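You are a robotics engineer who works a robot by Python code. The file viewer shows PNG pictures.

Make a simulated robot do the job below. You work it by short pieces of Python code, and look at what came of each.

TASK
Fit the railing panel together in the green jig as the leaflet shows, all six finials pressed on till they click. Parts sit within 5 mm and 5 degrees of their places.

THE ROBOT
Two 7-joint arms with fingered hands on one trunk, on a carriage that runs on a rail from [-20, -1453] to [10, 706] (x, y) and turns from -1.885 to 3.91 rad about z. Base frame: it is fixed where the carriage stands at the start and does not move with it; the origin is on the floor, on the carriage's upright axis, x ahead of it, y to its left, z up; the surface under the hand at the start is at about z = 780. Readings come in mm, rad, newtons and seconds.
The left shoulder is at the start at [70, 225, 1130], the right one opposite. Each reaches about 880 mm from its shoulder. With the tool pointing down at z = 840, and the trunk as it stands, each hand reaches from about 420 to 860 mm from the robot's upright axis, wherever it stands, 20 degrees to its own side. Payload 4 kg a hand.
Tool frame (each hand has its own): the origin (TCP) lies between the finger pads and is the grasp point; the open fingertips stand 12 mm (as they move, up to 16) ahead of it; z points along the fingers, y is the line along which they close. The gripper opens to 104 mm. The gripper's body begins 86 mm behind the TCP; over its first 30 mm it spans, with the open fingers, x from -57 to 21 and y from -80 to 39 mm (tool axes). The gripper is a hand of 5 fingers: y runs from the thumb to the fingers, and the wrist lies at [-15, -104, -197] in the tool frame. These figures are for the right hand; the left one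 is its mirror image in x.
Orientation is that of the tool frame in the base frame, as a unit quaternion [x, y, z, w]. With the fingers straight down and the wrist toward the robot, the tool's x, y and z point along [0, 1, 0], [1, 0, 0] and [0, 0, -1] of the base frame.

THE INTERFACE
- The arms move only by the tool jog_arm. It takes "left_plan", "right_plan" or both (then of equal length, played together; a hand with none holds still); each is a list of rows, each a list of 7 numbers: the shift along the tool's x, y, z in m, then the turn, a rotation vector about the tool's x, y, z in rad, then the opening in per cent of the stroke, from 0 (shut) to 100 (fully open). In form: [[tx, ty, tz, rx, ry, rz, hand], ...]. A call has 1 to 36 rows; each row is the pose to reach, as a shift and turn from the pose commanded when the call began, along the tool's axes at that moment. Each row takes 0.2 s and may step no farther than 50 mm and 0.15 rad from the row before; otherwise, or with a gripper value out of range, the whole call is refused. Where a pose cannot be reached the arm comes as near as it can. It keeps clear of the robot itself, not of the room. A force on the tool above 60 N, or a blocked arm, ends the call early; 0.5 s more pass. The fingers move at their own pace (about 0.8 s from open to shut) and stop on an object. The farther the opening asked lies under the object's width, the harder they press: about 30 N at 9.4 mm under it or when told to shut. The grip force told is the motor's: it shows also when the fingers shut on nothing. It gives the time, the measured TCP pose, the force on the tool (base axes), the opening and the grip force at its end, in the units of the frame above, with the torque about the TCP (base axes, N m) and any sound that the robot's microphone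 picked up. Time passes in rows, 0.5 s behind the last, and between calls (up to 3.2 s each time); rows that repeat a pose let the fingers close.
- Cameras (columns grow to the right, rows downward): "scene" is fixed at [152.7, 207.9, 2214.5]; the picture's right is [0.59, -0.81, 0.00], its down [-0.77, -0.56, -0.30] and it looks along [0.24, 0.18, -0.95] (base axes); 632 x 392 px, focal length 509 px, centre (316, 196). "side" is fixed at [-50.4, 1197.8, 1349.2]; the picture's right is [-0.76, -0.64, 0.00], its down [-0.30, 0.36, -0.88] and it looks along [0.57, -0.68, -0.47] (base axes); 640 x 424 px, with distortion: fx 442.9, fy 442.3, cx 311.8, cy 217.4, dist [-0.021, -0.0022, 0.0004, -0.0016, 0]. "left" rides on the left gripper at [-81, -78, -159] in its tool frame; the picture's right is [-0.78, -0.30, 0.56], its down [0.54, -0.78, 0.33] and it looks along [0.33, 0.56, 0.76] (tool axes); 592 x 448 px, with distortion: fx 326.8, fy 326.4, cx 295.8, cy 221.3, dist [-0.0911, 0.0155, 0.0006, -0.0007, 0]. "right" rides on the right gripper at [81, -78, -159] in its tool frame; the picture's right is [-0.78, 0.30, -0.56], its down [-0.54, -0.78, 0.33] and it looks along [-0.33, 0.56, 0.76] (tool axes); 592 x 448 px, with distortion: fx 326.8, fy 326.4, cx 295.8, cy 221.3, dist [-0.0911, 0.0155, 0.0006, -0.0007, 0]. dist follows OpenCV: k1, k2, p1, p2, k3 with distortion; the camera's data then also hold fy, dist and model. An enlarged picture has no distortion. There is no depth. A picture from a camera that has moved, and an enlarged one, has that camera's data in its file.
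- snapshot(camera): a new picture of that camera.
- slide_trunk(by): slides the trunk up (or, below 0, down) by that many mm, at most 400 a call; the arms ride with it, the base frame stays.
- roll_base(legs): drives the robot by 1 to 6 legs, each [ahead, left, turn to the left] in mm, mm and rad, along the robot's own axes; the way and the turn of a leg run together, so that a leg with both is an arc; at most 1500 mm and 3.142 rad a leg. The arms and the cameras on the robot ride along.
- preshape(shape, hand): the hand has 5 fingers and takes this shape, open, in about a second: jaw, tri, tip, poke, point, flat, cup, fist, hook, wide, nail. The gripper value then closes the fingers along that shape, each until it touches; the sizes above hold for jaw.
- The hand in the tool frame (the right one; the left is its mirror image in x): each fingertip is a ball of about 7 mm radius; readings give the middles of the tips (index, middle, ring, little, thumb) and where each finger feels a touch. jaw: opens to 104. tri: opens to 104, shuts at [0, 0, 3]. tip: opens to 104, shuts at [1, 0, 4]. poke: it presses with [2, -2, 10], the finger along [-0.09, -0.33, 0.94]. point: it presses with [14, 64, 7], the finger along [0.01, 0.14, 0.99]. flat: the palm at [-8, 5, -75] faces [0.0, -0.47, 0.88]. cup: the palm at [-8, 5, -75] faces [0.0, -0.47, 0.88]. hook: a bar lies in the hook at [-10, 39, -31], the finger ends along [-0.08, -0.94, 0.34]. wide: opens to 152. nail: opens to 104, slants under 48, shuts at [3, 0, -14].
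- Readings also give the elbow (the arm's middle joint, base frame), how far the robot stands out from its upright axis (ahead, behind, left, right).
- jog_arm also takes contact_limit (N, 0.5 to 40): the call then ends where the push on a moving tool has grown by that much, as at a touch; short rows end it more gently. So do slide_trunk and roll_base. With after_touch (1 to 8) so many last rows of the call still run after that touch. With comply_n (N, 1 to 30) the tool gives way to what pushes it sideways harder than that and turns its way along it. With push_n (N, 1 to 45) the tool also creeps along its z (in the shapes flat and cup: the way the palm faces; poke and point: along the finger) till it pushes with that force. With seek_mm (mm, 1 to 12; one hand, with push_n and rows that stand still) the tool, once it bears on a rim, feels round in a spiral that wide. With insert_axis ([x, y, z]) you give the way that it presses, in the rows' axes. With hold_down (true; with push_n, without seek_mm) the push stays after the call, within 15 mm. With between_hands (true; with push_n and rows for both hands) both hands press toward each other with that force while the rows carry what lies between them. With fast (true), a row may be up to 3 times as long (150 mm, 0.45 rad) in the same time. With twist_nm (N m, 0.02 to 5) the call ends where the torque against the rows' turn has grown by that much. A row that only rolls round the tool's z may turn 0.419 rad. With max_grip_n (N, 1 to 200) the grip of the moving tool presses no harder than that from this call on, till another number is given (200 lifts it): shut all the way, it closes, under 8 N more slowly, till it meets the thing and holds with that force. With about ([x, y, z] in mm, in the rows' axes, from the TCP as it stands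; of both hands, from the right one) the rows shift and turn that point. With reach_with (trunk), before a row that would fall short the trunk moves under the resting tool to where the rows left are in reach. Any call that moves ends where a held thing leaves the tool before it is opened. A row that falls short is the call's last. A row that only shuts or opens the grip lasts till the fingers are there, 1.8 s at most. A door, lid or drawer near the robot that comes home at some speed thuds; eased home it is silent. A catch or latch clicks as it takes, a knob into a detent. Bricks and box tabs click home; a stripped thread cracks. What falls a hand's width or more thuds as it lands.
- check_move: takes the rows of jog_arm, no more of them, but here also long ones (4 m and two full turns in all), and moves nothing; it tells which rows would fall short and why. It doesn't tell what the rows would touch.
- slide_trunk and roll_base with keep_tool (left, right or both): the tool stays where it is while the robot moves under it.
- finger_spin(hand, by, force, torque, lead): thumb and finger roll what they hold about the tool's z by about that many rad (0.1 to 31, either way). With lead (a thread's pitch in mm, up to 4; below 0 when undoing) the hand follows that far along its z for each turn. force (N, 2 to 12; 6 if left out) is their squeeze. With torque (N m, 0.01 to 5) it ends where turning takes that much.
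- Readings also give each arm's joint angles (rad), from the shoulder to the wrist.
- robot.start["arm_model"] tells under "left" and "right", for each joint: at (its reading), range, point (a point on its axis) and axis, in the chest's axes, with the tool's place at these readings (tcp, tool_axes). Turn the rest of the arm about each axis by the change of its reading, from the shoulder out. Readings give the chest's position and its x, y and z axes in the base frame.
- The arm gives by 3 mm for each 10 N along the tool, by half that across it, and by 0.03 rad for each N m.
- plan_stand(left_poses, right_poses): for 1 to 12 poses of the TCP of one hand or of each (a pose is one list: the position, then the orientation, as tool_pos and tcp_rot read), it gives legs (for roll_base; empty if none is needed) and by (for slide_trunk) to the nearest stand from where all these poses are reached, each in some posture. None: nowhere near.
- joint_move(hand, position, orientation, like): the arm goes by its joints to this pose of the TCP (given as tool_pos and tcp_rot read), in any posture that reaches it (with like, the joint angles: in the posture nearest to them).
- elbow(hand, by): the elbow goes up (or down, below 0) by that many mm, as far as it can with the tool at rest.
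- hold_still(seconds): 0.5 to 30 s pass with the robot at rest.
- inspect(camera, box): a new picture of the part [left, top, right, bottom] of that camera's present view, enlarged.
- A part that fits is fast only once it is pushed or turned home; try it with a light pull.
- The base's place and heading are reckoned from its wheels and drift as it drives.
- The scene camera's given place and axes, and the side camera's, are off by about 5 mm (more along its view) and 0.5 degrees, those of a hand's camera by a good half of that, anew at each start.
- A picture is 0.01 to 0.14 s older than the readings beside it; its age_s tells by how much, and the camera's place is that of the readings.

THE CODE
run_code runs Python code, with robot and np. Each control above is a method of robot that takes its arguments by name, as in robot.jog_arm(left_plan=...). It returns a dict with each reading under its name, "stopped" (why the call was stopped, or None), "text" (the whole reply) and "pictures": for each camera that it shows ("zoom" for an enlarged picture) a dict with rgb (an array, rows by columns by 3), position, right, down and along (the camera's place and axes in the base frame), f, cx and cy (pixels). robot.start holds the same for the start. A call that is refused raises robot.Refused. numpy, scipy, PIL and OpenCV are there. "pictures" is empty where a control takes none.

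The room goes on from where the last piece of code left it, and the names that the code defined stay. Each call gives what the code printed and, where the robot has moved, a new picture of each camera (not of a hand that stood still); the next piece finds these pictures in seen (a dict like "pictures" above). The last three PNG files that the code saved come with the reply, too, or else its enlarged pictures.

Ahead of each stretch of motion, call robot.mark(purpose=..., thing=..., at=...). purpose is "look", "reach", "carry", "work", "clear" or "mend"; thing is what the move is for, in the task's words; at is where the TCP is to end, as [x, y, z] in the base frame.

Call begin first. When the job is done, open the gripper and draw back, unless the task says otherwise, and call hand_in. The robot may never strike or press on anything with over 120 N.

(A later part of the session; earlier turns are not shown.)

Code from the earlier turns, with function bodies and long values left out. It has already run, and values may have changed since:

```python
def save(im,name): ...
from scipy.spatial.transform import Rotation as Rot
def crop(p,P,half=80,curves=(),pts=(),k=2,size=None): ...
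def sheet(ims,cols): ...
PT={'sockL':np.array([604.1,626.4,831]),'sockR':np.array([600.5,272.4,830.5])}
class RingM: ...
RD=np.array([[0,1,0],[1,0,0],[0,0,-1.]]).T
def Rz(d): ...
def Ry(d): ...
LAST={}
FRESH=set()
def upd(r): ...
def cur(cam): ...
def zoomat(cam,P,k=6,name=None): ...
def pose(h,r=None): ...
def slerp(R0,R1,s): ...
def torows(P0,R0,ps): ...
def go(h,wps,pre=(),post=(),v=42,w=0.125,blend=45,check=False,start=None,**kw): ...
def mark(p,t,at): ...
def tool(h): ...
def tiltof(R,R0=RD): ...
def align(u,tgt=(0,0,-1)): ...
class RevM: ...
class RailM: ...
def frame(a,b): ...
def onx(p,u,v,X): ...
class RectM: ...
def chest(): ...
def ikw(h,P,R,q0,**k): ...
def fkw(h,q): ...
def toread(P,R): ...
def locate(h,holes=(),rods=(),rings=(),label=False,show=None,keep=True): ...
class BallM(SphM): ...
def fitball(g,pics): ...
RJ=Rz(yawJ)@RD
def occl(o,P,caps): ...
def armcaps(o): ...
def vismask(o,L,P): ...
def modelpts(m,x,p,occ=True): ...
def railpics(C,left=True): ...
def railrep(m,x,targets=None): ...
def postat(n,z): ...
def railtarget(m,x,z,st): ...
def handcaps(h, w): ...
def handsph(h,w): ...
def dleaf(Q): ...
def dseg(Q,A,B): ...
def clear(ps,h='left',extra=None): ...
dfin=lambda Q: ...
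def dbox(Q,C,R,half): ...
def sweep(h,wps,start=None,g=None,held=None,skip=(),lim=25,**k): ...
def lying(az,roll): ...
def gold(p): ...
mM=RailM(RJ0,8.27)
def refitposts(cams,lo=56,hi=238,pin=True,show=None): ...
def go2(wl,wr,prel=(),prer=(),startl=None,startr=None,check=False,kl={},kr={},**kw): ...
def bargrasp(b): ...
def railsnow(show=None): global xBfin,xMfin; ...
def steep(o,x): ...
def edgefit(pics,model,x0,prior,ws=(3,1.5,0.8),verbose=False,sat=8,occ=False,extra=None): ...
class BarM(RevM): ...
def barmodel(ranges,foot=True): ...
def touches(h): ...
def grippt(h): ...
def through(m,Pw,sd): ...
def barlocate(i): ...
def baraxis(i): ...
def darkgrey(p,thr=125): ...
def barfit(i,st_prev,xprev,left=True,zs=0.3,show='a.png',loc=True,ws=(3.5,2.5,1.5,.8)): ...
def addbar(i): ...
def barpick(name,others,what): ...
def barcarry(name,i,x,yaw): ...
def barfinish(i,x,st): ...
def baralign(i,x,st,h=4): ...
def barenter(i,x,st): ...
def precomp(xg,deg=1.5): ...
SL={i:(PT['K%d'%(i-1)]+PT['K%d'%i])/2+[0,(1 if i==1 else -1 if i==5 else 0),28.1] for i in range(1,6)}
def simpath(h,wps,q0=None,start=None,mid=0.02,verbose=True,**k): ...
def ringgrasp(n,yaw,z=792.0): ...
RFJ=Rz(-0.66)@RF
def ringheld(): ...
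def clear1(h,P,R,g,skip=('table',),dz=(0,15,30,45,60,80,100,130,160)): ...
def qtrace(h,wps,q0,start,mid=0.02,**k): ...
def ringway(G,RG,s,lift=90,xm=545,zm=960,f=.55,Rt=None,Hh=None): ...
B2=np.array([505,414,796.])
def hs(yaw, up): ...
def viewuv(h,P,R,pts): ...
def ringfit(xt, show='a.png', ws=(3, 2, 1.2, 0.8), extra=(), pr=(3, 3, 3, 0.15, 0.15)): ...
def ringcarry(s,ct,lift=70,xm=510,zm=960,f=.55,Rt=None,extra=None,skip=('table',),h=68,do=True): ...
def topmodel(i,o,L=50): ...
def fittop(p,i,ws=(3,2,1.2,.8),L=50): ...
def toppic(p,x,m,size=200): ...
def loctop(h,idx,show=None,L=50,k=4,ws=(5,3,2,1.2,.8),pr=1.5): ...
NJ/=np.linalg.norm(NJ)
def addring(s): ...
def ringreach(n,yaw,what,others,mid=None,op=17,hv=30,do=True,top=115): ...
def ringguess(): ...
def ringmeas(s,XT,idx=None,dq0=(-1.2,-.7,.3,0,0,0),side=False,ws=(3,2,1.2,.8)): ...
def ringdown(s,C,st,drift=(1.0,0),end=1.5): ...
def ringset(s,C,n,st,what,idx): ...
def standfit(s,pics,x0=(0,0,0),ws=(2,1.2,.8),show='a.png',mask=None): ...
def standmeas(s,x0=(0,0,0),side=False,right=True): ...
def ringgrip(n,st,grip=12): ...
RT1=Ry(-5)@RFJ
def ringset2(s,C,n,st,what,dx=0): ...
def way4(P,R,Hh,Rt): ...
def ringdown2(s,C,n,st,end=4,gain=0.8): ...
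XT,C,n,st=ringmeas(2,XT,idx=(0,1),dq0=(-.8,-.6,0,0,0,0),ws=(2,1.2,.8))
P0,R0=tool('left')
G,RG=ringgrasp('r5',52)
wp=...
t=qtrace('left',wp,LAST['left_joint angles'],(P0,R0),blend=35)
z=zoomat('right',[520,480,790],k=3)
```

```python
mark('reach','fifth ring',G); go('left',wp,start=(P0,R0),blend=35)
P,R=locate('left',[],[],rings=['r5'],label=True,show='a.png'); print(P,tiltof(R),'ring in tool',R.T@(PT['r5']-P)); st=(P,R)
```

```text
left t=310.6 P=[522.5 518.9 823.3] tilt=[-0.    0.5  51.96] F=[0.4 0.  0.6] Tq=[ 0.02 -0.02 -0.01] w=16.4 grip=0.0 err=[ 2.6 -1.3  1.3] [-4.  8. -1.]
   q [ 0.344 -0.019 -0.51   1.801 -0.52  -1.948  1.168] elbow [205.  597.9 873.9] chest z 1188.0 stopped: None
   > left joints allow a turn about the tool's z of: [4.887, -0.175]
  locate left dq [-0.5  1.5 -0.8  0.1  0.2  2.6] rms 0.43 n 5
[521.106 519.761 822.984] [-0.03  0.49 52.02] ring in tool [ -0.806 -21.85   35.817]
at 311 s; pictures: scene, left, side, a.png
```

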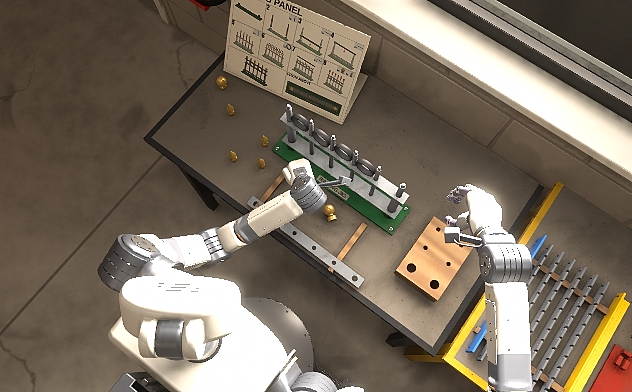

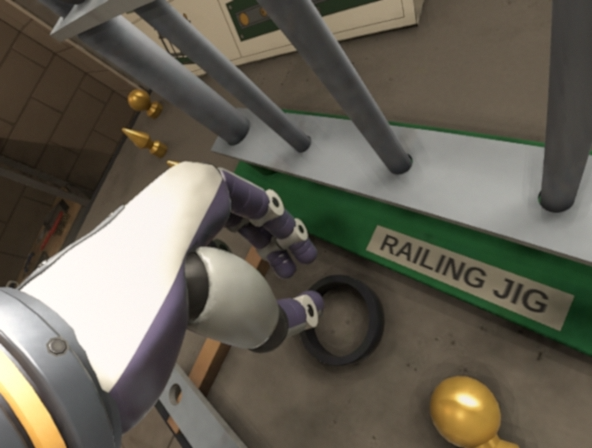

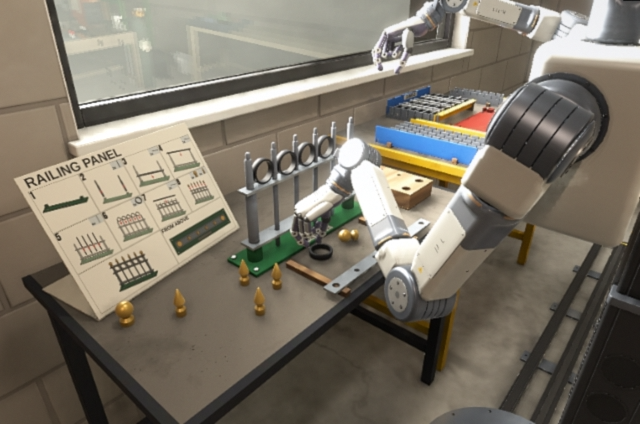

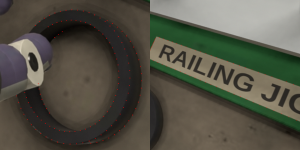

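```python
G=PT['r5']-R@np.array([0,-25.3,5.9]); Hh=SL[1]+[0,0,72]-RT1@np.r_[-.5,-25.8,4]
def way5(P,R,Hh,Rt): return [(P+[-8,-3,55],R,0,18),([490,440,950],slerp(R,Rt,.45),0,38),None,None]
wp=[(G,R,14,9)]+way5(G,R,Hh,RT1)[:2]+[(Hh+[-45,3,3],RT1,0,28),(Hh,RT1,0,9),(Hh-[0,0,72],RT1,0,20)]
go('left',wp,start=st,check=True); t=qtrace('left',wp,LAST['left_joint angles'],st,mid=0.005); print(t[:,7].min(),t[-1].round(2))
for s in (2,3,4,5): standfit(s,[zoomat('scene',SL[s],k=6),zoomat('side',SL[s],k=6)],show='a.png' if s==4 else None,x0=(-2,0,-3) if s==4 else (0,0,0))
```

```text
28 rows: every row is in reach
left fingertips at the last pose, as now bent (base frame): [[592.0, 298.0, 1034.0], [594.0, 316.0, 1033.0], [536.0, 333.0, 1006.0], [530.0, 344.0, 1005.0], [595.0, 308.0, 1004.0]]
0.054060643280432696 [  0.6    0.06  -1.24   1.42  -1.76  -1.27   1.84   0.46 273.97 617.73 911.07 405.06 325.33 898.34]
    scene 162 0.12    side 144 0.11
ring 2 dx,dy,yaw,dz [-0.3   0.17 -0.1   0.7 ]
    scene 154 0.11    side 150 0.11
ring 3 dx,dy,yaw,dz [ 0.5  -0.86 -0.11  0.19]
    scene 157 0.1    side 150 0.1
ring 4 dx,dy,yaw,dz [-2.22 -0.64 -3.13  0.19]
    scene 156 0.12    side 148 0.12
ring 5 dx,dy,yaw,dz [ 0.35 -0.6   0.94  0.6 ]
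at 311 s; pictures: scene, side, a.png
```

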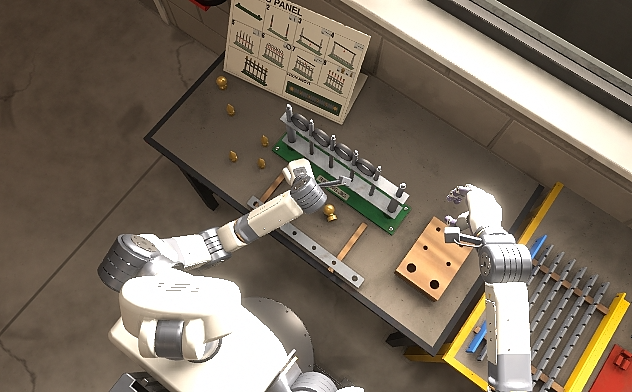

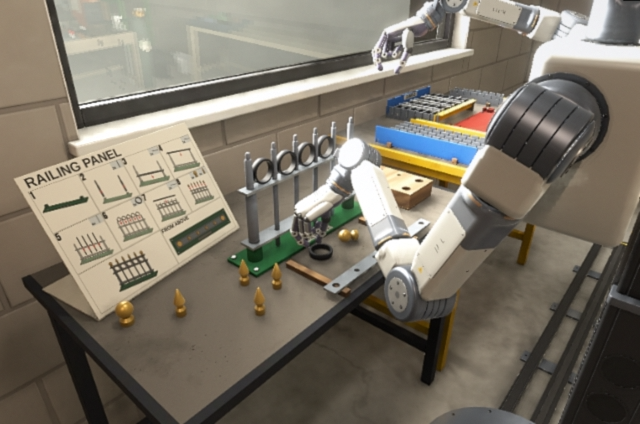

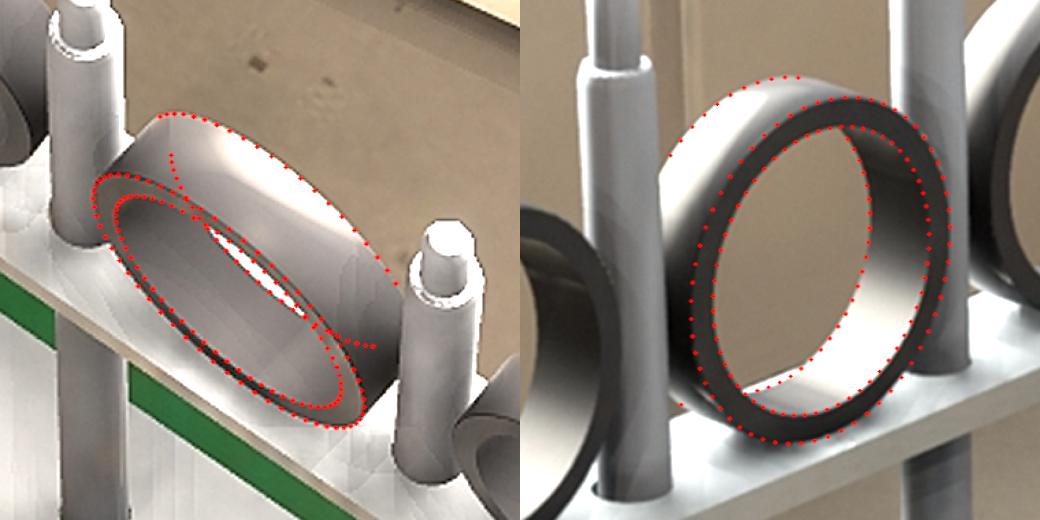

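```python
XT=ringgrip('r5',st)
```

```text
left t=312.5 P=[522.9 522.2 791.9] tilt=[ 0.08  0.42 51.96] F=[ 0.  -1.1  0.7] Tq=[0.01 0.   0.05] w=16.4 grip=0.0 err=[-0.7  0.4 -1.1] [ 2. -0. -1.]
   q [ 0.304 -0.012 -0.506  1.752 -0.518 -1.868  1.208] elbow [193.5 601.  869.5] chest z 1188.0 stopped: None
   > left joints allow a turn about the tool's z of: [4.887, -0.349]
ring in tool [ -0.183 -24.928   5.246]
left t=314.5 P=[523.2 521.8 791.4] tilt=[ 0.08  0.42 51.96] F=[-0.3 -0.3  0.5] Tq=[ 0.02 -0.01 -0.04] w=6.7 grip=12.2 err=[-0.   0.2 -0.4] [2. 2. 0.]
   q [ 0.302 -0.01  -0.506  1.751 -0.518 -1.864  1.21 ] elbow [191.1 605.4 869.1] chest z 1188.0 stopped: None
   > left_mean force: [0.05, -0.12, 0.32]
   > left_touch: [[-6.7, 3.2, 2.9], [9.1, 2.6, 2.8], -, -, [0.0, -0.9, 2.3]]
   > left joints allow a turn about the tool's z of: [4.887, -0.349]
[[-8.8, 7.4, 3.0], [9.3, 7.9, 2.3], [24.8, -6.7, -62.6], [36.3, -6.4, -68.9], [0.4, -7.5, 1.9]]
    left 144 0.1
ring in tool [ -1.68 -24.64   4.22] axis [-0.2  -0.18] | world [509.19 501.94 787.72] [-0.005 -0.006 -1.   ]
at 315 s; pictures: scene, left, side, a.png
```

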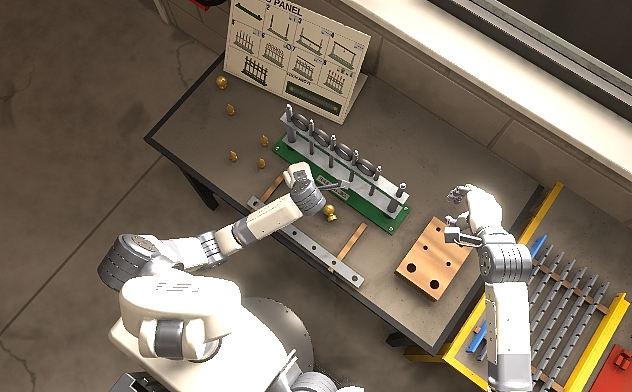

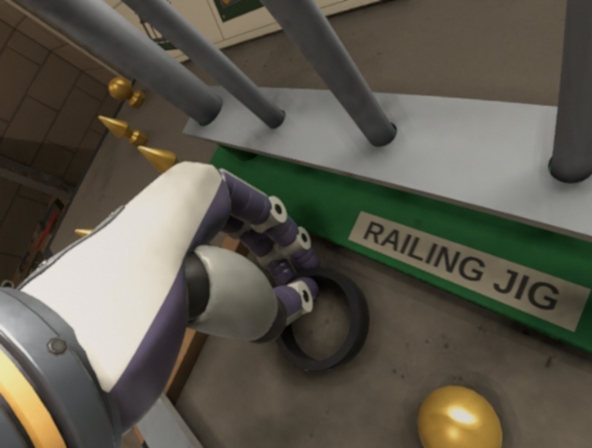

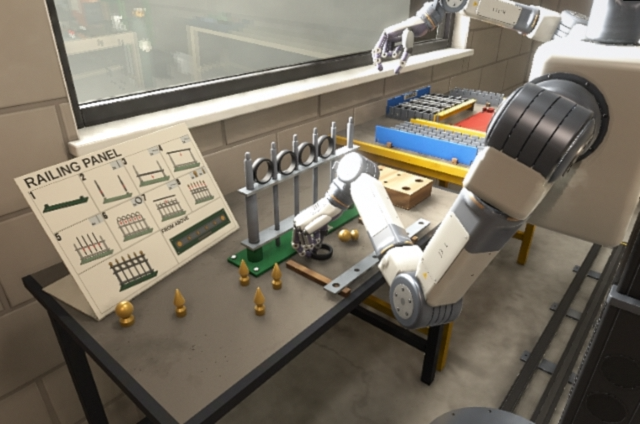

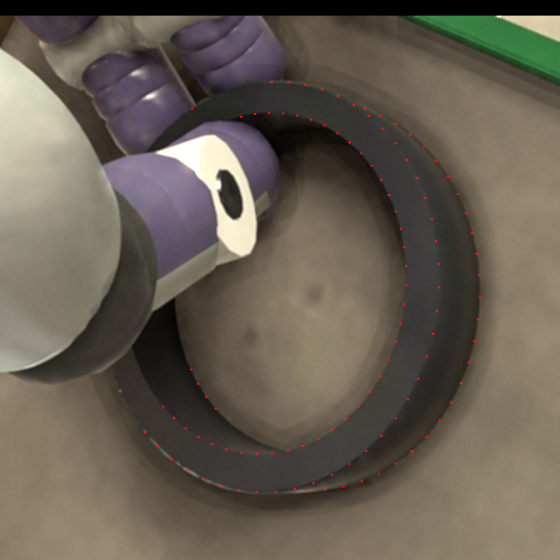

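```python
mark('carry','fifth ring',SL[1]+[-4,0,26]); del PT['r5']
def way5(P,R,Hh,Rt): return [(P+[-10,-2,50],R,0,16),([490,440,945],slerp(R,Rt,.5),0,36),None,None]
RT1=Ry(-4.2)@RFJ
r=ringcarry(1,np.r_[-1.2,-25.4,3.8],Rt=RT1,extra=way5,h=70)
DQR=np.array([-.08,.1,-.44,-.00028,-.00087,.0004])
def fixright(): cur('right')['dq'][:]=DQR
fixright()
XT,C,n,st=ringmeas(1,(np.r_[ringguess()[:2]-[0,1.5],3.8],np.array([0,-.07,1.])),idx=(0,1,2))
```

```text
26 rows; clearances: {'railB': (20.8, 0, [-9, 32, -38, 10]), 'plate': (8.7, 0, [-9, 13, -2, 8]), 'railM': (19.6, 0, [-83, -81, -165, 26]), 'pick4': (36.4, 0, [-9, 32, -38, 10]), 'pick2': (28.4, 0, [-81, -78, -159, 26]), 'ring3': (33.3, 1, [-81, -78, -159, 26]), 'ring2': (27.6, 0, [-88, -88, -176, 26]), 'pick1': (5.0, 23, [21, -40, 10, 2]), 'postR': (9.3, 25, [-21, -40, 0, 2])}
min margin 0.13 max step 0.08
26 rows: every row is in reach
left fingertips at the last pose, as now bent (base frame): [[595.0, 300.0, 1098.0], [595.0, 318.0, 1098.0], [530.0, 334.0, 1078.0], [525.0, 345.0, 1077.0], [595.0, 309.0, 1083.0]]
left t=320.0 P=[ 592.5  309.4 1088.9] tilt=[ -0.53 -94.35  -0.53] F=[-0.2 -0.4 -1.5] Tq=[0.03 0.01 0.  ] w=5.5 grip=11.3 err=[-0.3  0.6 -0.3] [-0. -3. -0.]
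   q [ 0.785  0.108 -1.339  1.593 -1.501 -1.325  1.649] elbow [318.9 633.5 950.1] chest z 1188.4 stopped: None
   > left_touch: [[-5.9, 2.8, 2.4], [9.5, 1.9, 3.6], -, -, [1.2, -2.8, 1.9]]
   > left joints allow a turn about the tool's z of: [3.84, -0.873]
[[-8.2, 7.7, 2.7], [9.0, 7.6, 3.3], [24.4, -4.9, -66.3], [37.1, -6.3, -71.0], [0.4, -7.5, 1.9]]
  loctop left dq [-0.9  0.3  0.7  0.2  0.2 -0.4] rms 0.97 n 6
    left 141 0.08
ring in tool [ -1.21 -25.4    4.52] axis [ 1.06 -0.15] | world [ 598.59  307.53 1065.02] [0.997 0.007 0.072]
    left 135 0.11    scene 99 0.14    right 121 0.11
ring in tool [ -0.94 -25.27   5.08] axis [ 1.07 -0.2 ] | world [ 599.15  307.79 1065.19] [0.997 0.007 0.071]
off slot [ 0.7   0.3  71.02] yaw 1.05 pitch 4.08
at 320 s; pictures: scene, left, side, b.png, a.png
```

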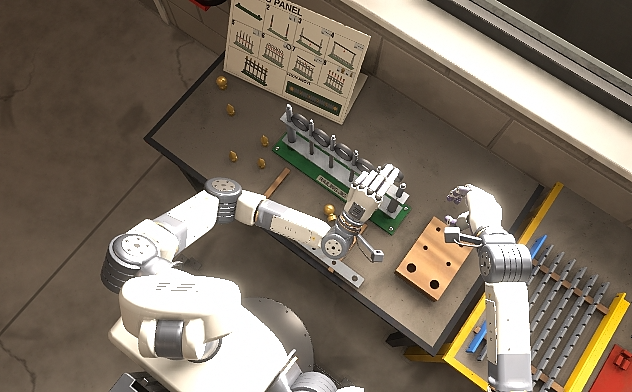

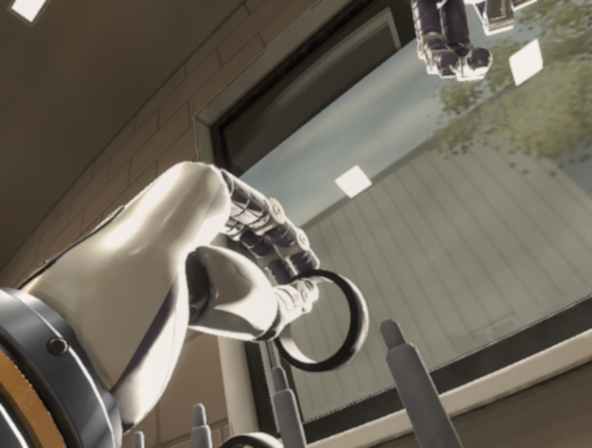

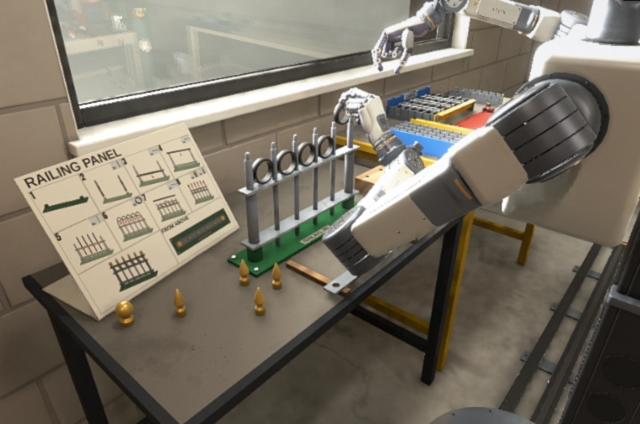

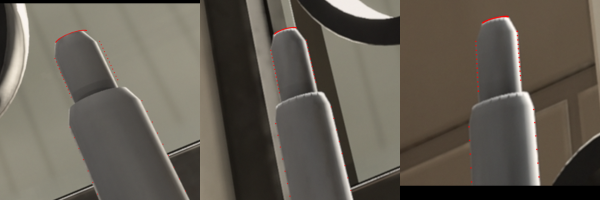

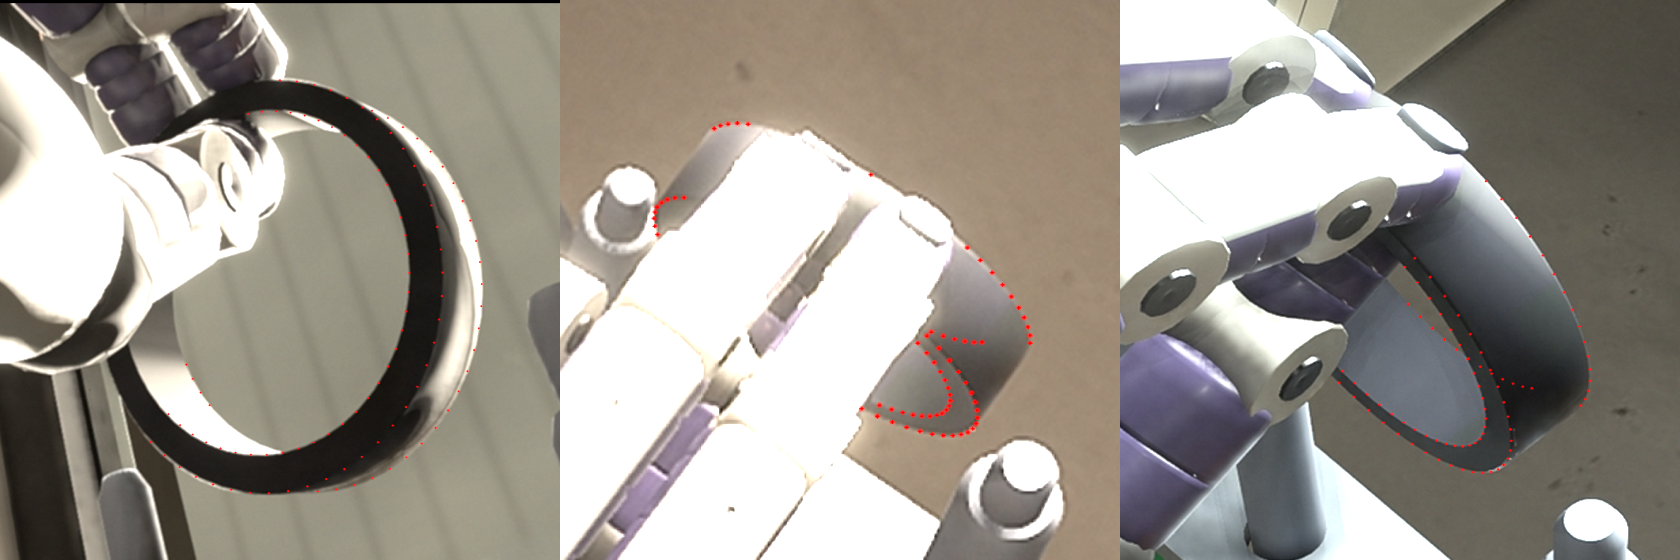

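```python
r=ringdown2(1,C,n,st,gain=0.9)
fixright()
XT,C,n,st=ringmeas(1,XT,idx=(0,),dq0=(-.8,0,0.4,0,0,0),ws=(2,1.2,.8))
```

```text
left t=323.8 P=[ 592.7  307.4 1021.7] tilt=[ -1.06 -90.51  -0.97] F=[ 0.8 -0.3 -1. ] Tq=[-0.01  0.   -0.06] w=4.3 grip=11.7 err=[-0.4 -1.2 -1.7] [-1.  2.  6.]
   q [ 0.719  0.106 -1.384  1.494 -1.525 -1.358  1.758] elbow [300.2 633.6 938.8] chest z 1188.6 stopped: None
   > left_touch: [[-5.6, 1.5, 3.4], [9.0, 3.7, 2.6], -, -, [0.7, -2.3, 1.7]]
   > left joints allow a turn about the tool's z of: [3.665, -0.873]
  loctop left dq [ 0.5 -0.3 -0.1  0.3  0.6  0. ] rms 0.14 n 2
    left 128 0.11
ring in tool [ -0.31 -25.56   4.03] axis [ 1.34 -2.97] | world [596.53 307.49 996.99] [ 0.999  0.001 -0.041]
    left 127 0.2    scene 65 0.36    right 82 0.39
ring in tool [ -0.04 -25.48   4.62] axis [ 1.15 -3.47] | world [597.13 307.74 997.07] [ 0.999 -0.003 -0.049]
off slot [-1.31  0.25  2.9 ] yaw 0.51 pitch -2.82
at 324 s; pictures: scene, left, side, b.png, a.png
```

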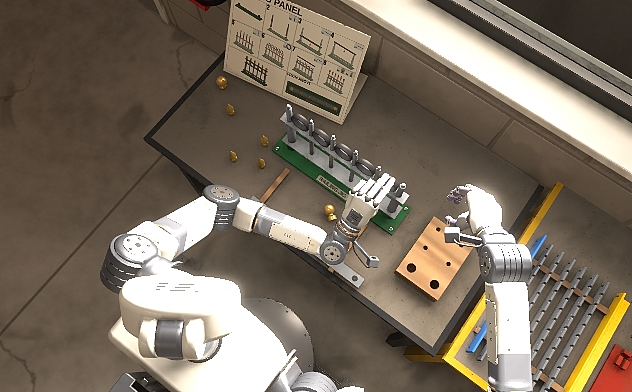

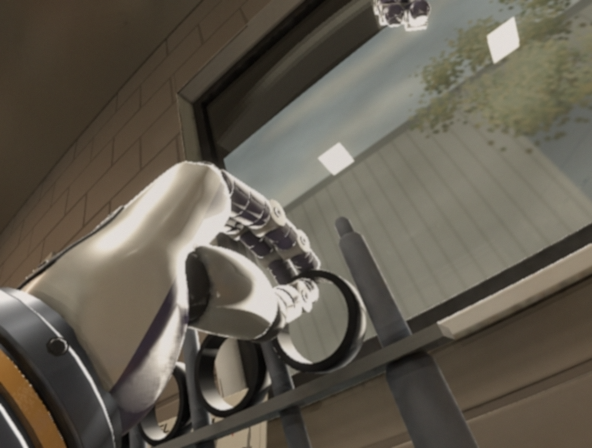

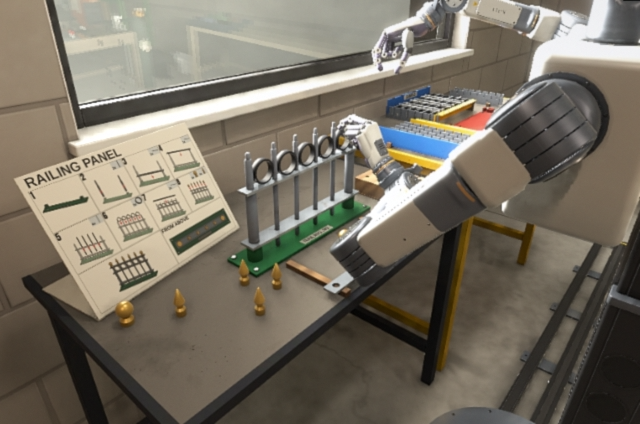

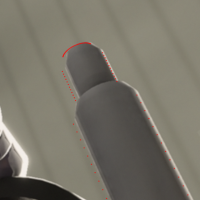

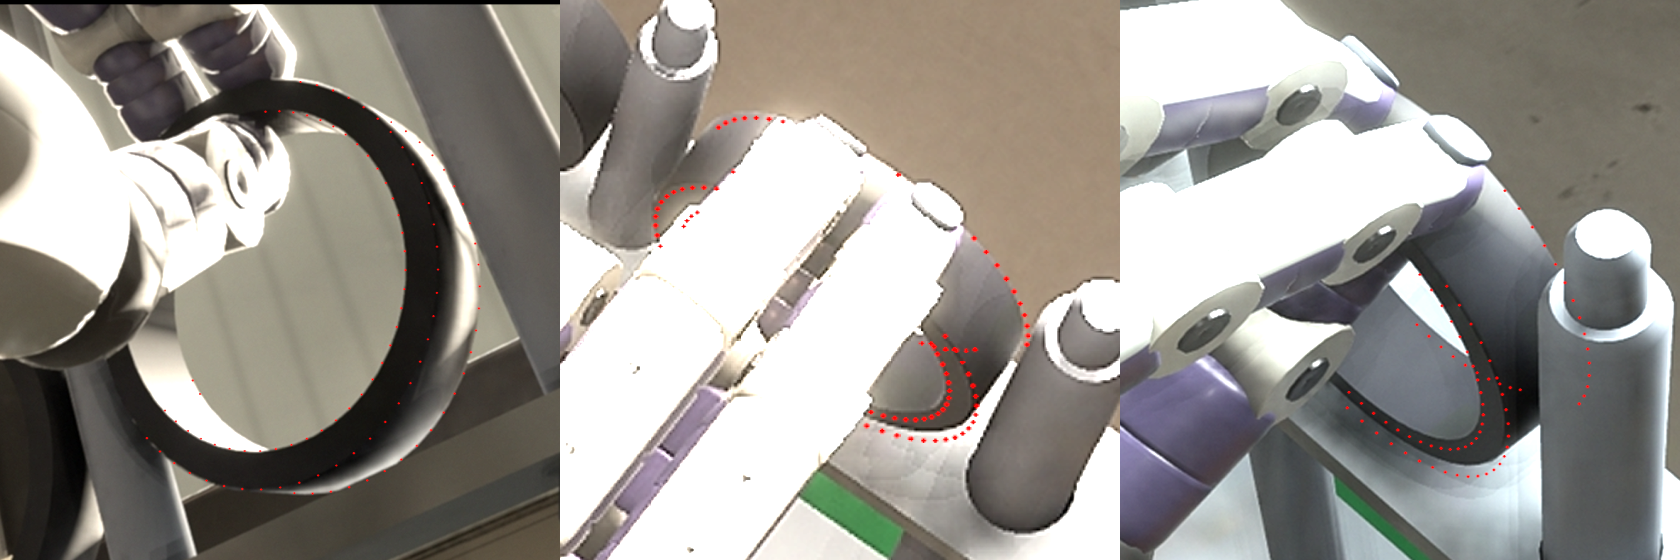

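```python
cur('left')['dq'][:]=[-.9,.3,.7,0,0,0]; P,R=tool('left'); XT,C,n=ringfit(XT,show=None,ws=(2,1.2,.8))
m=RingM(n); pp=[zoomat('scene',C,k=6),zoomat('right',C,k=5)]
x=edgefit(pp,m,np.r_[C+[.5,.5,0],0,0,28.1,23.42,6.9],[2,2,2,.01,.01,.01,.01,.01],ws=(1.8,1.2,.8),sat=3,verbose=True); C2,n2=x[:3],m.axis(x)
print(C-SL[1],C2-SL[1],np.degrees(n2[1]-NJ[1]),np.degrees(n2[2]))
save(sheet([np.clip(crop(p,C2,int(42*p['f']/np.linalg.norm(C2-p['position'])),[modelpts(m,x,p)],size=560).astype(float)*1.5,0,255).astype(np.uint8) for p in pp],2),'a.png'); st=(P,R)
```

```text
left 131 0.11
ring in tool [ -0.39 -25.55   3.82] axis [ 1.26 -2.65] | world [596.28 309.2  997.39] [ 0.999 -0.    -0.035]
    scene 90 0.15    right 111 0.11
[-2.165  1.717  3.22 ] [-0.944  1.285  3.714] 0.5860324493487118 -1.8591134151152957
at 324 s; pictures: a.png
```

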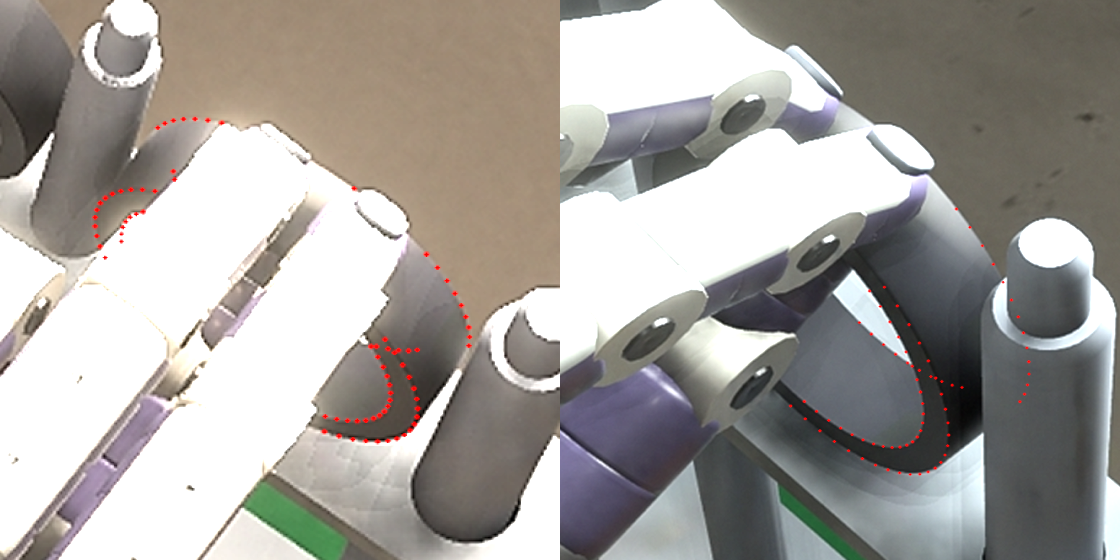

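```python
P,R=st; D=align(n2,NJ); Pt=np.r_[SL[1][:2]+[0,.2],C2[2]]+D@(P-C2); h=C2[2]-SL[1][2]; print(Pt-P)
r=go('left',[(Pt-[0,0,1.0],D@R,0,1.2),(Pt-[0,0,h+0.9],D@R,0,1.0)],w=0.016,start=st,blend=0.3,contact_limit=2.2)
mark('clear','fifth ring',Pt+[-60,0,-h]); go('left',[],pre=[7,12,16])
def standmeas(s,x0=(0,0,0),side=False,right=True):
    FRESH.discard('right'); FRESH.discard('scene'); pp=[zoomat('scene',SL[s],k=6)]
    if right: fixright(); pp.append(zoomat('right',SL[s],k=5))
    if side: pp.append(zoomat('side',SL[s],k=6))
    return standfit(s,[p for p in pp if p is not None],x0)
x=standmeas(1)
```

```text
[ 0.145 -1.017 -0.186]
left t=325.5 P=[ 593.3  306.8 1019.9] tilt=[ -1.61 -92.8   -1.52] F=[0.4 0.7 0.9] Tq=[0.02 0.02 0.  ] w=4.3 grip=12.1 err=[ 1.  -2.   1.8] [ 1. -5. -2.]
   q [ 0.724  0.103 -1.4    1.456 -1.566 -1.368  1.808] elbow [301.3 632.  935.3] chest z 1188.6 stopped: None
   > left_touch: [[-6.1, 3.9, 2.7], [8.9, 2.7, 3.4], -, -, [1.1, -0.6, 2.0]]
   > left joints allow a turn about the tool's z of: [3.84, -0.873]
left t=327.3 P=[ 593.6  307.2 1019. ] tilt=[ -1.52 -92.68  -1.61] F=[-0.4 -0.1 -0.9] Tq=[-0.01  0.    0.05] w=16.3 grip=0.0 err=[ 0.3  0.4 -0.9] [2. 2. 0.]
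   q [ 0.723  0.103 -1.401  1.454 -1.566 -1.37   1.808] elbow [301.3 632.  935.3] chest z 1188.6 stopped: None
   > left_mean force: [-0.07, -0.04, 0.56]
   > left joints allow a turn about the tool's z of: [3.84, -0.873]
    scene 58 0.12    right 0 None
ring 1 dx,dy,yaw,dz [ 0.36  0.1   0.52 -0.  ]
at 327 s; pictures: scene, left, side, a.png
```

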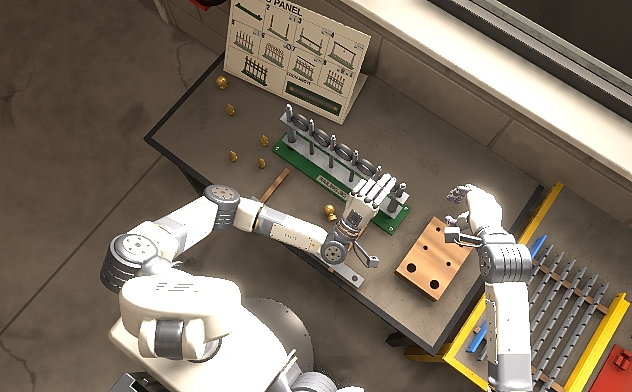

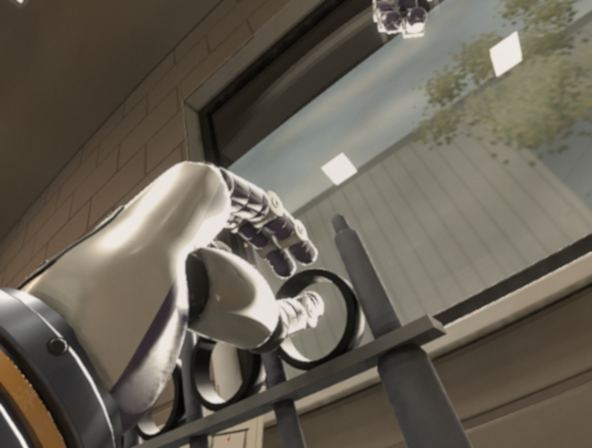

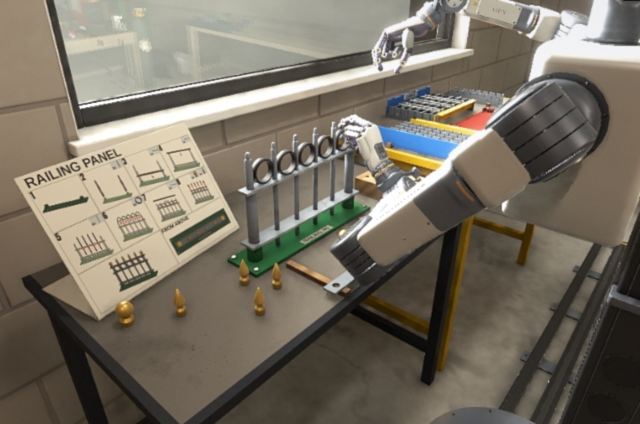

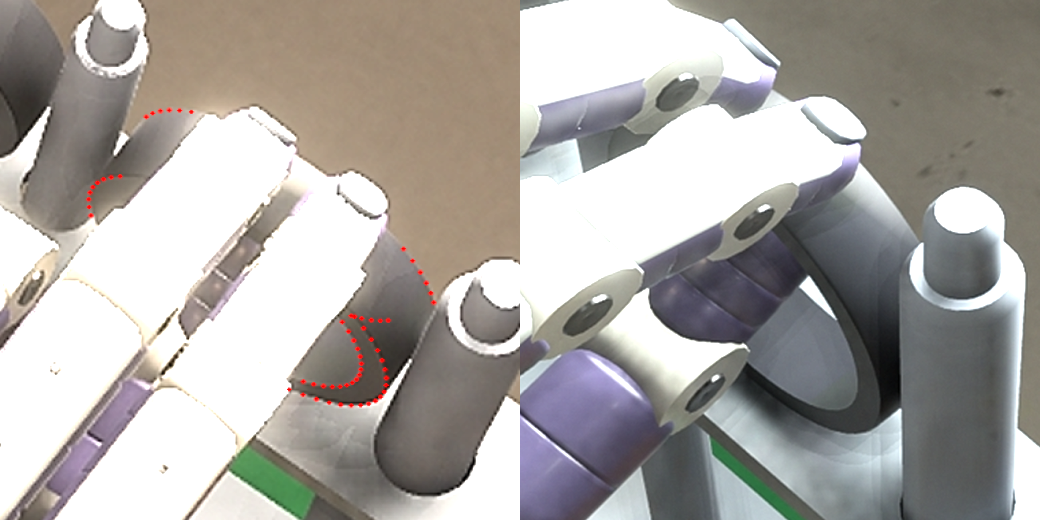

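```python
addring(1)
print([a for a in dir(RailM) if not a.startswith('__')], mM.__dict__.keys())
```

```text
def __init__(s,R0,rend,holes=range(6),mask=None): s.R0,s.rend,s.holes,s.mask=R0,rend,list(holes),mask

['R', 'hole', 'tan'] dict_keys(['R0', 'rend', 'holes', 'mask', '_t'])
at 327 s; pictures: none, as the robot has not moved
```

```python
P0,R0=tool('left'); TC=(PT['T0']+PT['T5'])/2; tv=PT['T5']-PT['T0']; yT=-np.degrees(np.arctan2(tv[0],tv[1])); RG=Rz(yT)@RD; G=TC+[0,0,-0.3]; print(TC,yT)
wp=[(P0+[-20,0,0],R0,16,14),(P0+[-60,0,0],R0,22,30),([470,400,935],slerp(R0,RG,.55),36,38),(G+[10,0,80],RG,36,30),(G+[0,0,30],RG,36,14)]
sweep('left',wp,start=(P0,R0),lim=45,blend=35)
for mid in (0.02,0.002):
    t=qtrace('left',wp,LAST['left_joint angles'],(P0,R0),blend=35,mid=mid); print(t[:,7].min(),t[-1].round(2))
go('left',wp,start=(P0,R0),blend=35,check=True)
w2=wp+[(G,RG,36),(G+[0,0,100],RG,0),([480,440,1080],RJ,0),([600,447,1075],RJ,0),([600,447,1028],RJ,0)]
print(robot.check_move(left_plan=torows(P0,R0,[(w[0],w[1],20) for w in w2]))['text'])
```

```text
[385.933 420.179 800.034] -1.1710787297056442
21 rows; clearances: {'postR': (12.1, 0, [-9, 15, 4, 8]), 'railM': (14.9, 0, [0, -27, -17, 10]), 'pick1': (13.2, 0, [9, 15, 4, 8]), 'ring2': (33.9, 0, [0, -20, -4, 8]), 'ring1': (4.9, 0, [9, 15, 4, 8]), 'railT': (20.3, 20, [9, 26, 4, 8]), 'table': (37.9, 20, [-9, 26, 4, 8])}
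0.17973652400296647 [  -0.06   -0.01   -0.69    2.26   -0.42   -1.67    0.5     0.25   71.89  601.22  848.39  281.86  437.3  1026.94]
0.10502271607741664 [   0.17    0.22   -0.89    2.26   -0.23   -1.78    0.82    0.22  145.99  675.43  860.57  281.85  437.31 1026.94]
21 rows: every row is in reach
left fingertips at the last pose, as now bent (base frame): [[401.0, 413.0, 826.0], [402.0, 430.0, 826.0], [379.0, 446.0, 887.0], [379.0, 458.0, 892.0], [370.0, 422.0, 827.0]]
every row is in reach
left fingertips at the last pose, as now bent (base frame): [[616.0, 439.0, 1024.0], [616.0, 456.0, 1024.0], [594.0, 472.0, 1085.0], [594.0, 484.0, 1090.0], [585.0, 448.0, 1025.0]]
at 327 s; pictures: scene, side
```

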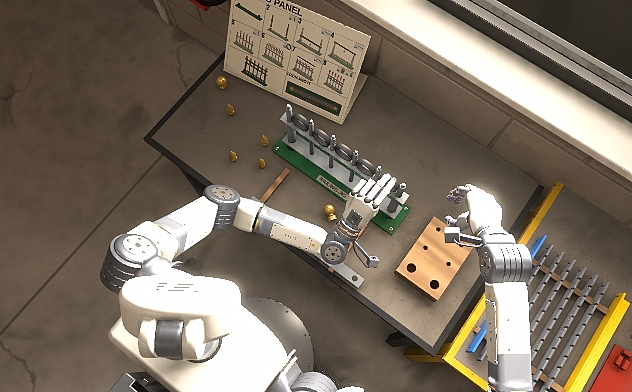

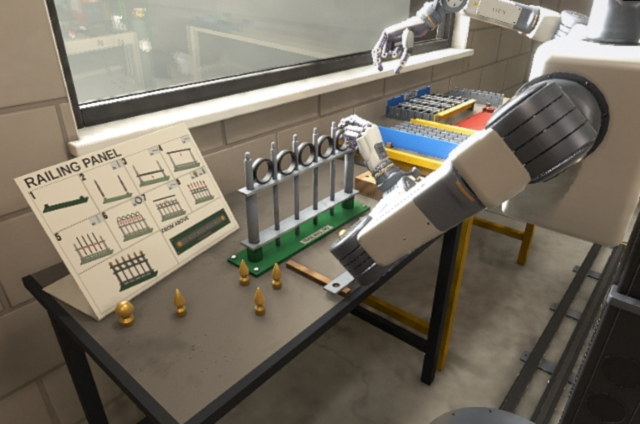

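```python
mark('reach','top rail',G); go('left',wp,start=(P0,R0),blend=35)
P,R=locate('left',['T0','T1','T2'],[],label=True,show='a.png'); print(P,tiltof(R),'rail centre in tool',R.T@(TC-P)); print(LAST['left_fingertips'])
```

```text
left t=331.8 P=[386.7 419.8 830. ] tilt=[ 0.   -0.16 -1.44] F=[-0.3  0.7  0.3] Tq=[ 0.   -0.03 -0.01] w=37.1 grip=0.0 err=[ 0.7 -0.4  0.3] [-0. -3. -5.]
   q [ 0.278  0.293 -0.984  2.262 -0.148 -1.803  0.948] elbow [175.8 697.8 873.8] chest z 1188.2 stopped: None
   > left joints allow a turn about the tool's z of: [4.712, -0.698]
  locate left dq [-0.5 -0.3  0.5  2.8 -0.5 -0.2] rms 0.86 n 7
[386.972 420.936 829.239] [ 0.06 -0.18 -1.48] rail centre in tool [-0.816 -1.112 29.201]
[[-9.5, 26.1, 3.8], [9.1, 25.5, 3.7], [24.7, -7.9, -55.5], [36.0, -7.1, -61.5], [0.5, -26.4, 3.0]]
at 332 s; pictures: scene, left, side, a.png
```

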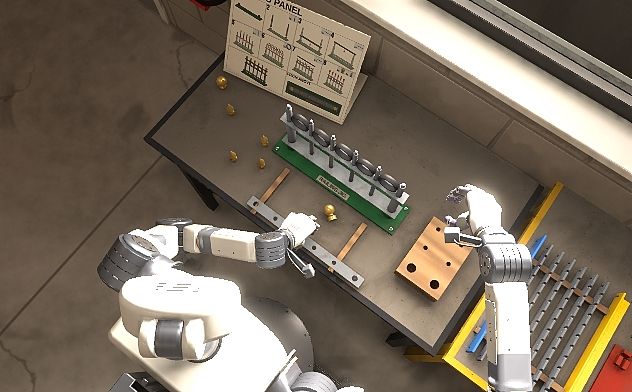

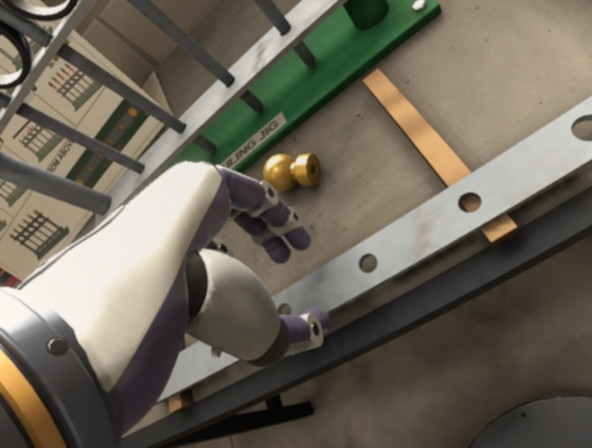

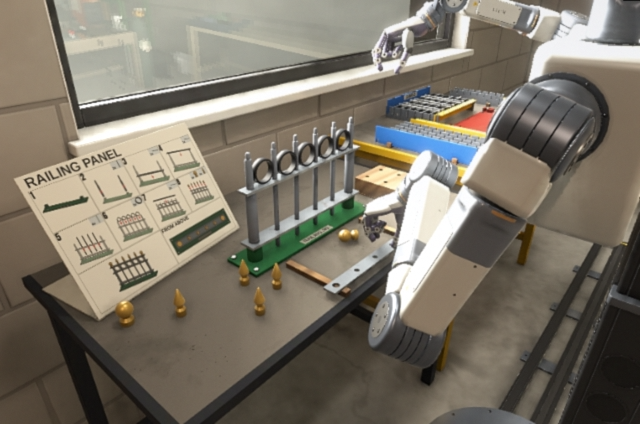

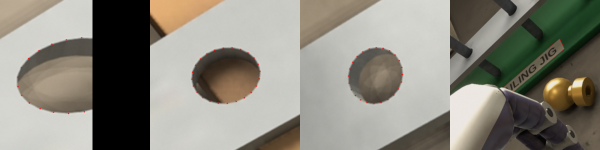

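```python
w2=[(G,RG,36),(G+[0,0,100],RG,0),([480,440,1080],RJ,0),([600,447,1075],RJ,0),([600,447,1028],RJ,0)]
t=qtrace('left',w2,LAST['left_joint angles'],(P,R),mid=0.004); print(t[::2].round(2))
fixright(); pp=[zoomat('left',B2,k=5),zoomat('right',B2,k=6),zoomat('side',B2,k=6),zoomat('scene',B2,k=6)]
xb,mb=fitball(B2,[gold(p) for p in pp]); print(xb)
save(sheet([crop(p,B2+[-8,-12,0],int(38*p['f']/np.linalg.norm(B2-p['position'])),[modelpts(mb,xb,p,False)],size=440) for p in pp],4),'a.png'); PB2=pp
```

```text
[[   0.26    0.3    -0.99    2.25   -0.16   -1.78    0.95    0.23  171.87  701.32  872.62  282.23  438.15 1018.92]
 [   0.29    0.26   -0.96    2.3    -0.14   -1.88    0.91    0.13  183.22  687.43  872.87  281.85  437.31 1047.66]
 [   0.41    0.08   -0.8     2.36   -0.12   -2.01    0.72    0.    224.45  630.24  882.14  297.87  440.82 1130.27]
 [   0.37   -0.4    -0.43    2.29   -0.62   -2.01   -0.03    0.    203.36  476.18  905.49  340.46  454.33 1194.56]
 [   0.68   -0.4    -0.25    2.13   -0.62   -2.01   -0.12    0.    286.17  479.33  958.45  393.64  474.03 1260.55]
 [   0.82   -0.4    -0.14    1.84   -0.43   -2.01    0.01    0.    317.52  481.32  990.35  471.    466.54 1271.54]
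 [   0.77   -0.34   -0.17    1.77   -0.33   -1.94    0.09    0.06  311.38  498.77  972.56  495.84  463.47 1232.5 ]]
    left 38 0.12    right 45 0.15    side 35 0.19    scene 44 0.23
[501.084 416.654 795.97   15.61 ]
at 332 s; pictures: a.png
```

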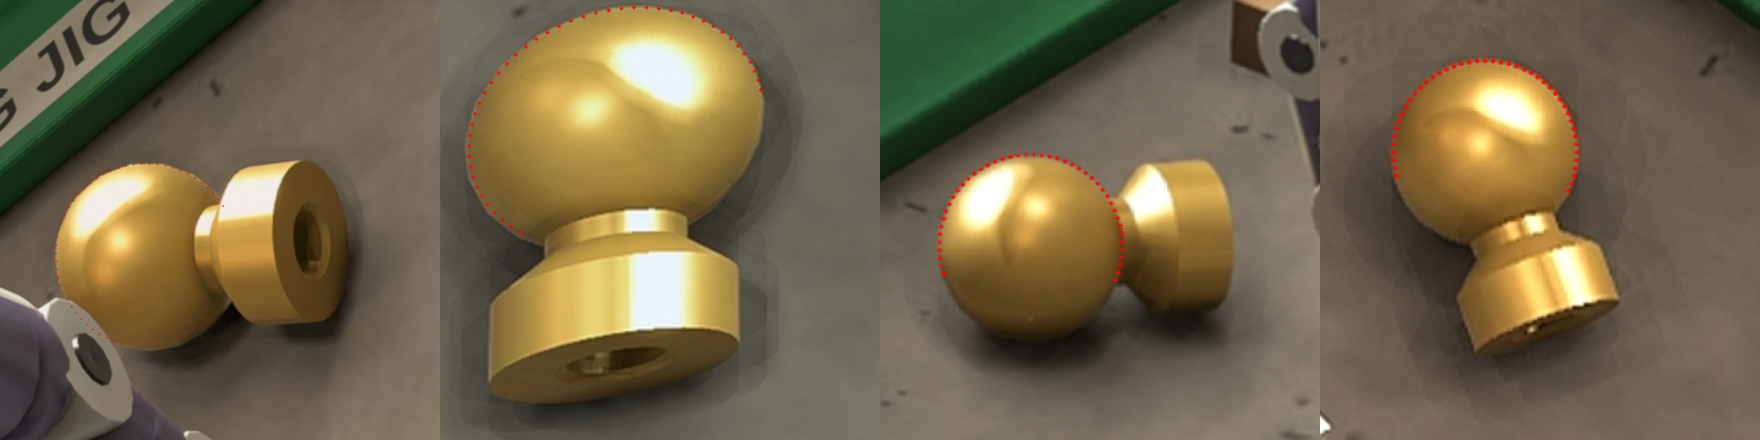

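```python
mark('reach','top rail',G)
r=upd(robot.elbow(hand='left',by=240)); print(r['stopped'],LAST['left_joint angles'],LAST['left_elbow'],pose('left')[0])
P,R=locate('left',['T0','T1','T2'],[],label=True); print(P,tiltof(R),'rail centre in tool',R.T@(TC-P))
t=qtrace('left',w2,LAST['left_joint angles'],(P,R),mid=0.004); print(t[::2].round(2))
```

```text
None [1.365, 0.387, -1.991, 2.265, 0.499, -1.597, 2.023] [388.5, 725.5, 1112.6] [386.377 419.581 830.5  ]
  locate left dq [ 0.3 -0.7  1.5  2.1 -0.5  0.2] rms 0.51 n 7
[386.346 420.424 829.93 ] [-0.16 -0.06 -1.34] rail centre in tool [-0.172 -0.44  29.896]
[[   1.34    0.39   -1.99    2.25    0.47   -1.59    2.01    0.26  384.72  729.86 1104.67  282.05  438.18 1019.7 ]
 [   1.36    0.41   -1.92    2.3     0.54   -1.65    1.98    0.22  385.25  733.84 1112.6   281.85  437.34 1047.5 ]
 [   1.51    0.45   -1.74    2.35    0.78   -1.68    1.9     0.16  388.25  746.6  1165.05  298.74  440.79 1128.92]
 [   1.67    0.51   -1.61    2.28    1.01   -1.64    1.74    0.23  378.63  766.32 1217.07  337.2   448.63 1203.13]
 [   1.79    0.55   -1.53    2.11    1.17   -1.59    1.54    0.4   367.41  776.32 1254.12  385.95  456.52 1268.93]
 [   1.78    0.52   -1.56    1.84    1.15   -1.47    1.33    0.54  373.13  767.12 1250.01  468.78  461.92 1273.32]
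 [   1.71    0.5    -1.61    1.76    1.07   -1.38    1.3     0.62  379.32  762.24 1227.99  495.81  463.5  1232.51]]
at 334 s; pictures: scene, side, 1351_zoom.png, 1352_zoom.png, 1353_zoom.png
```

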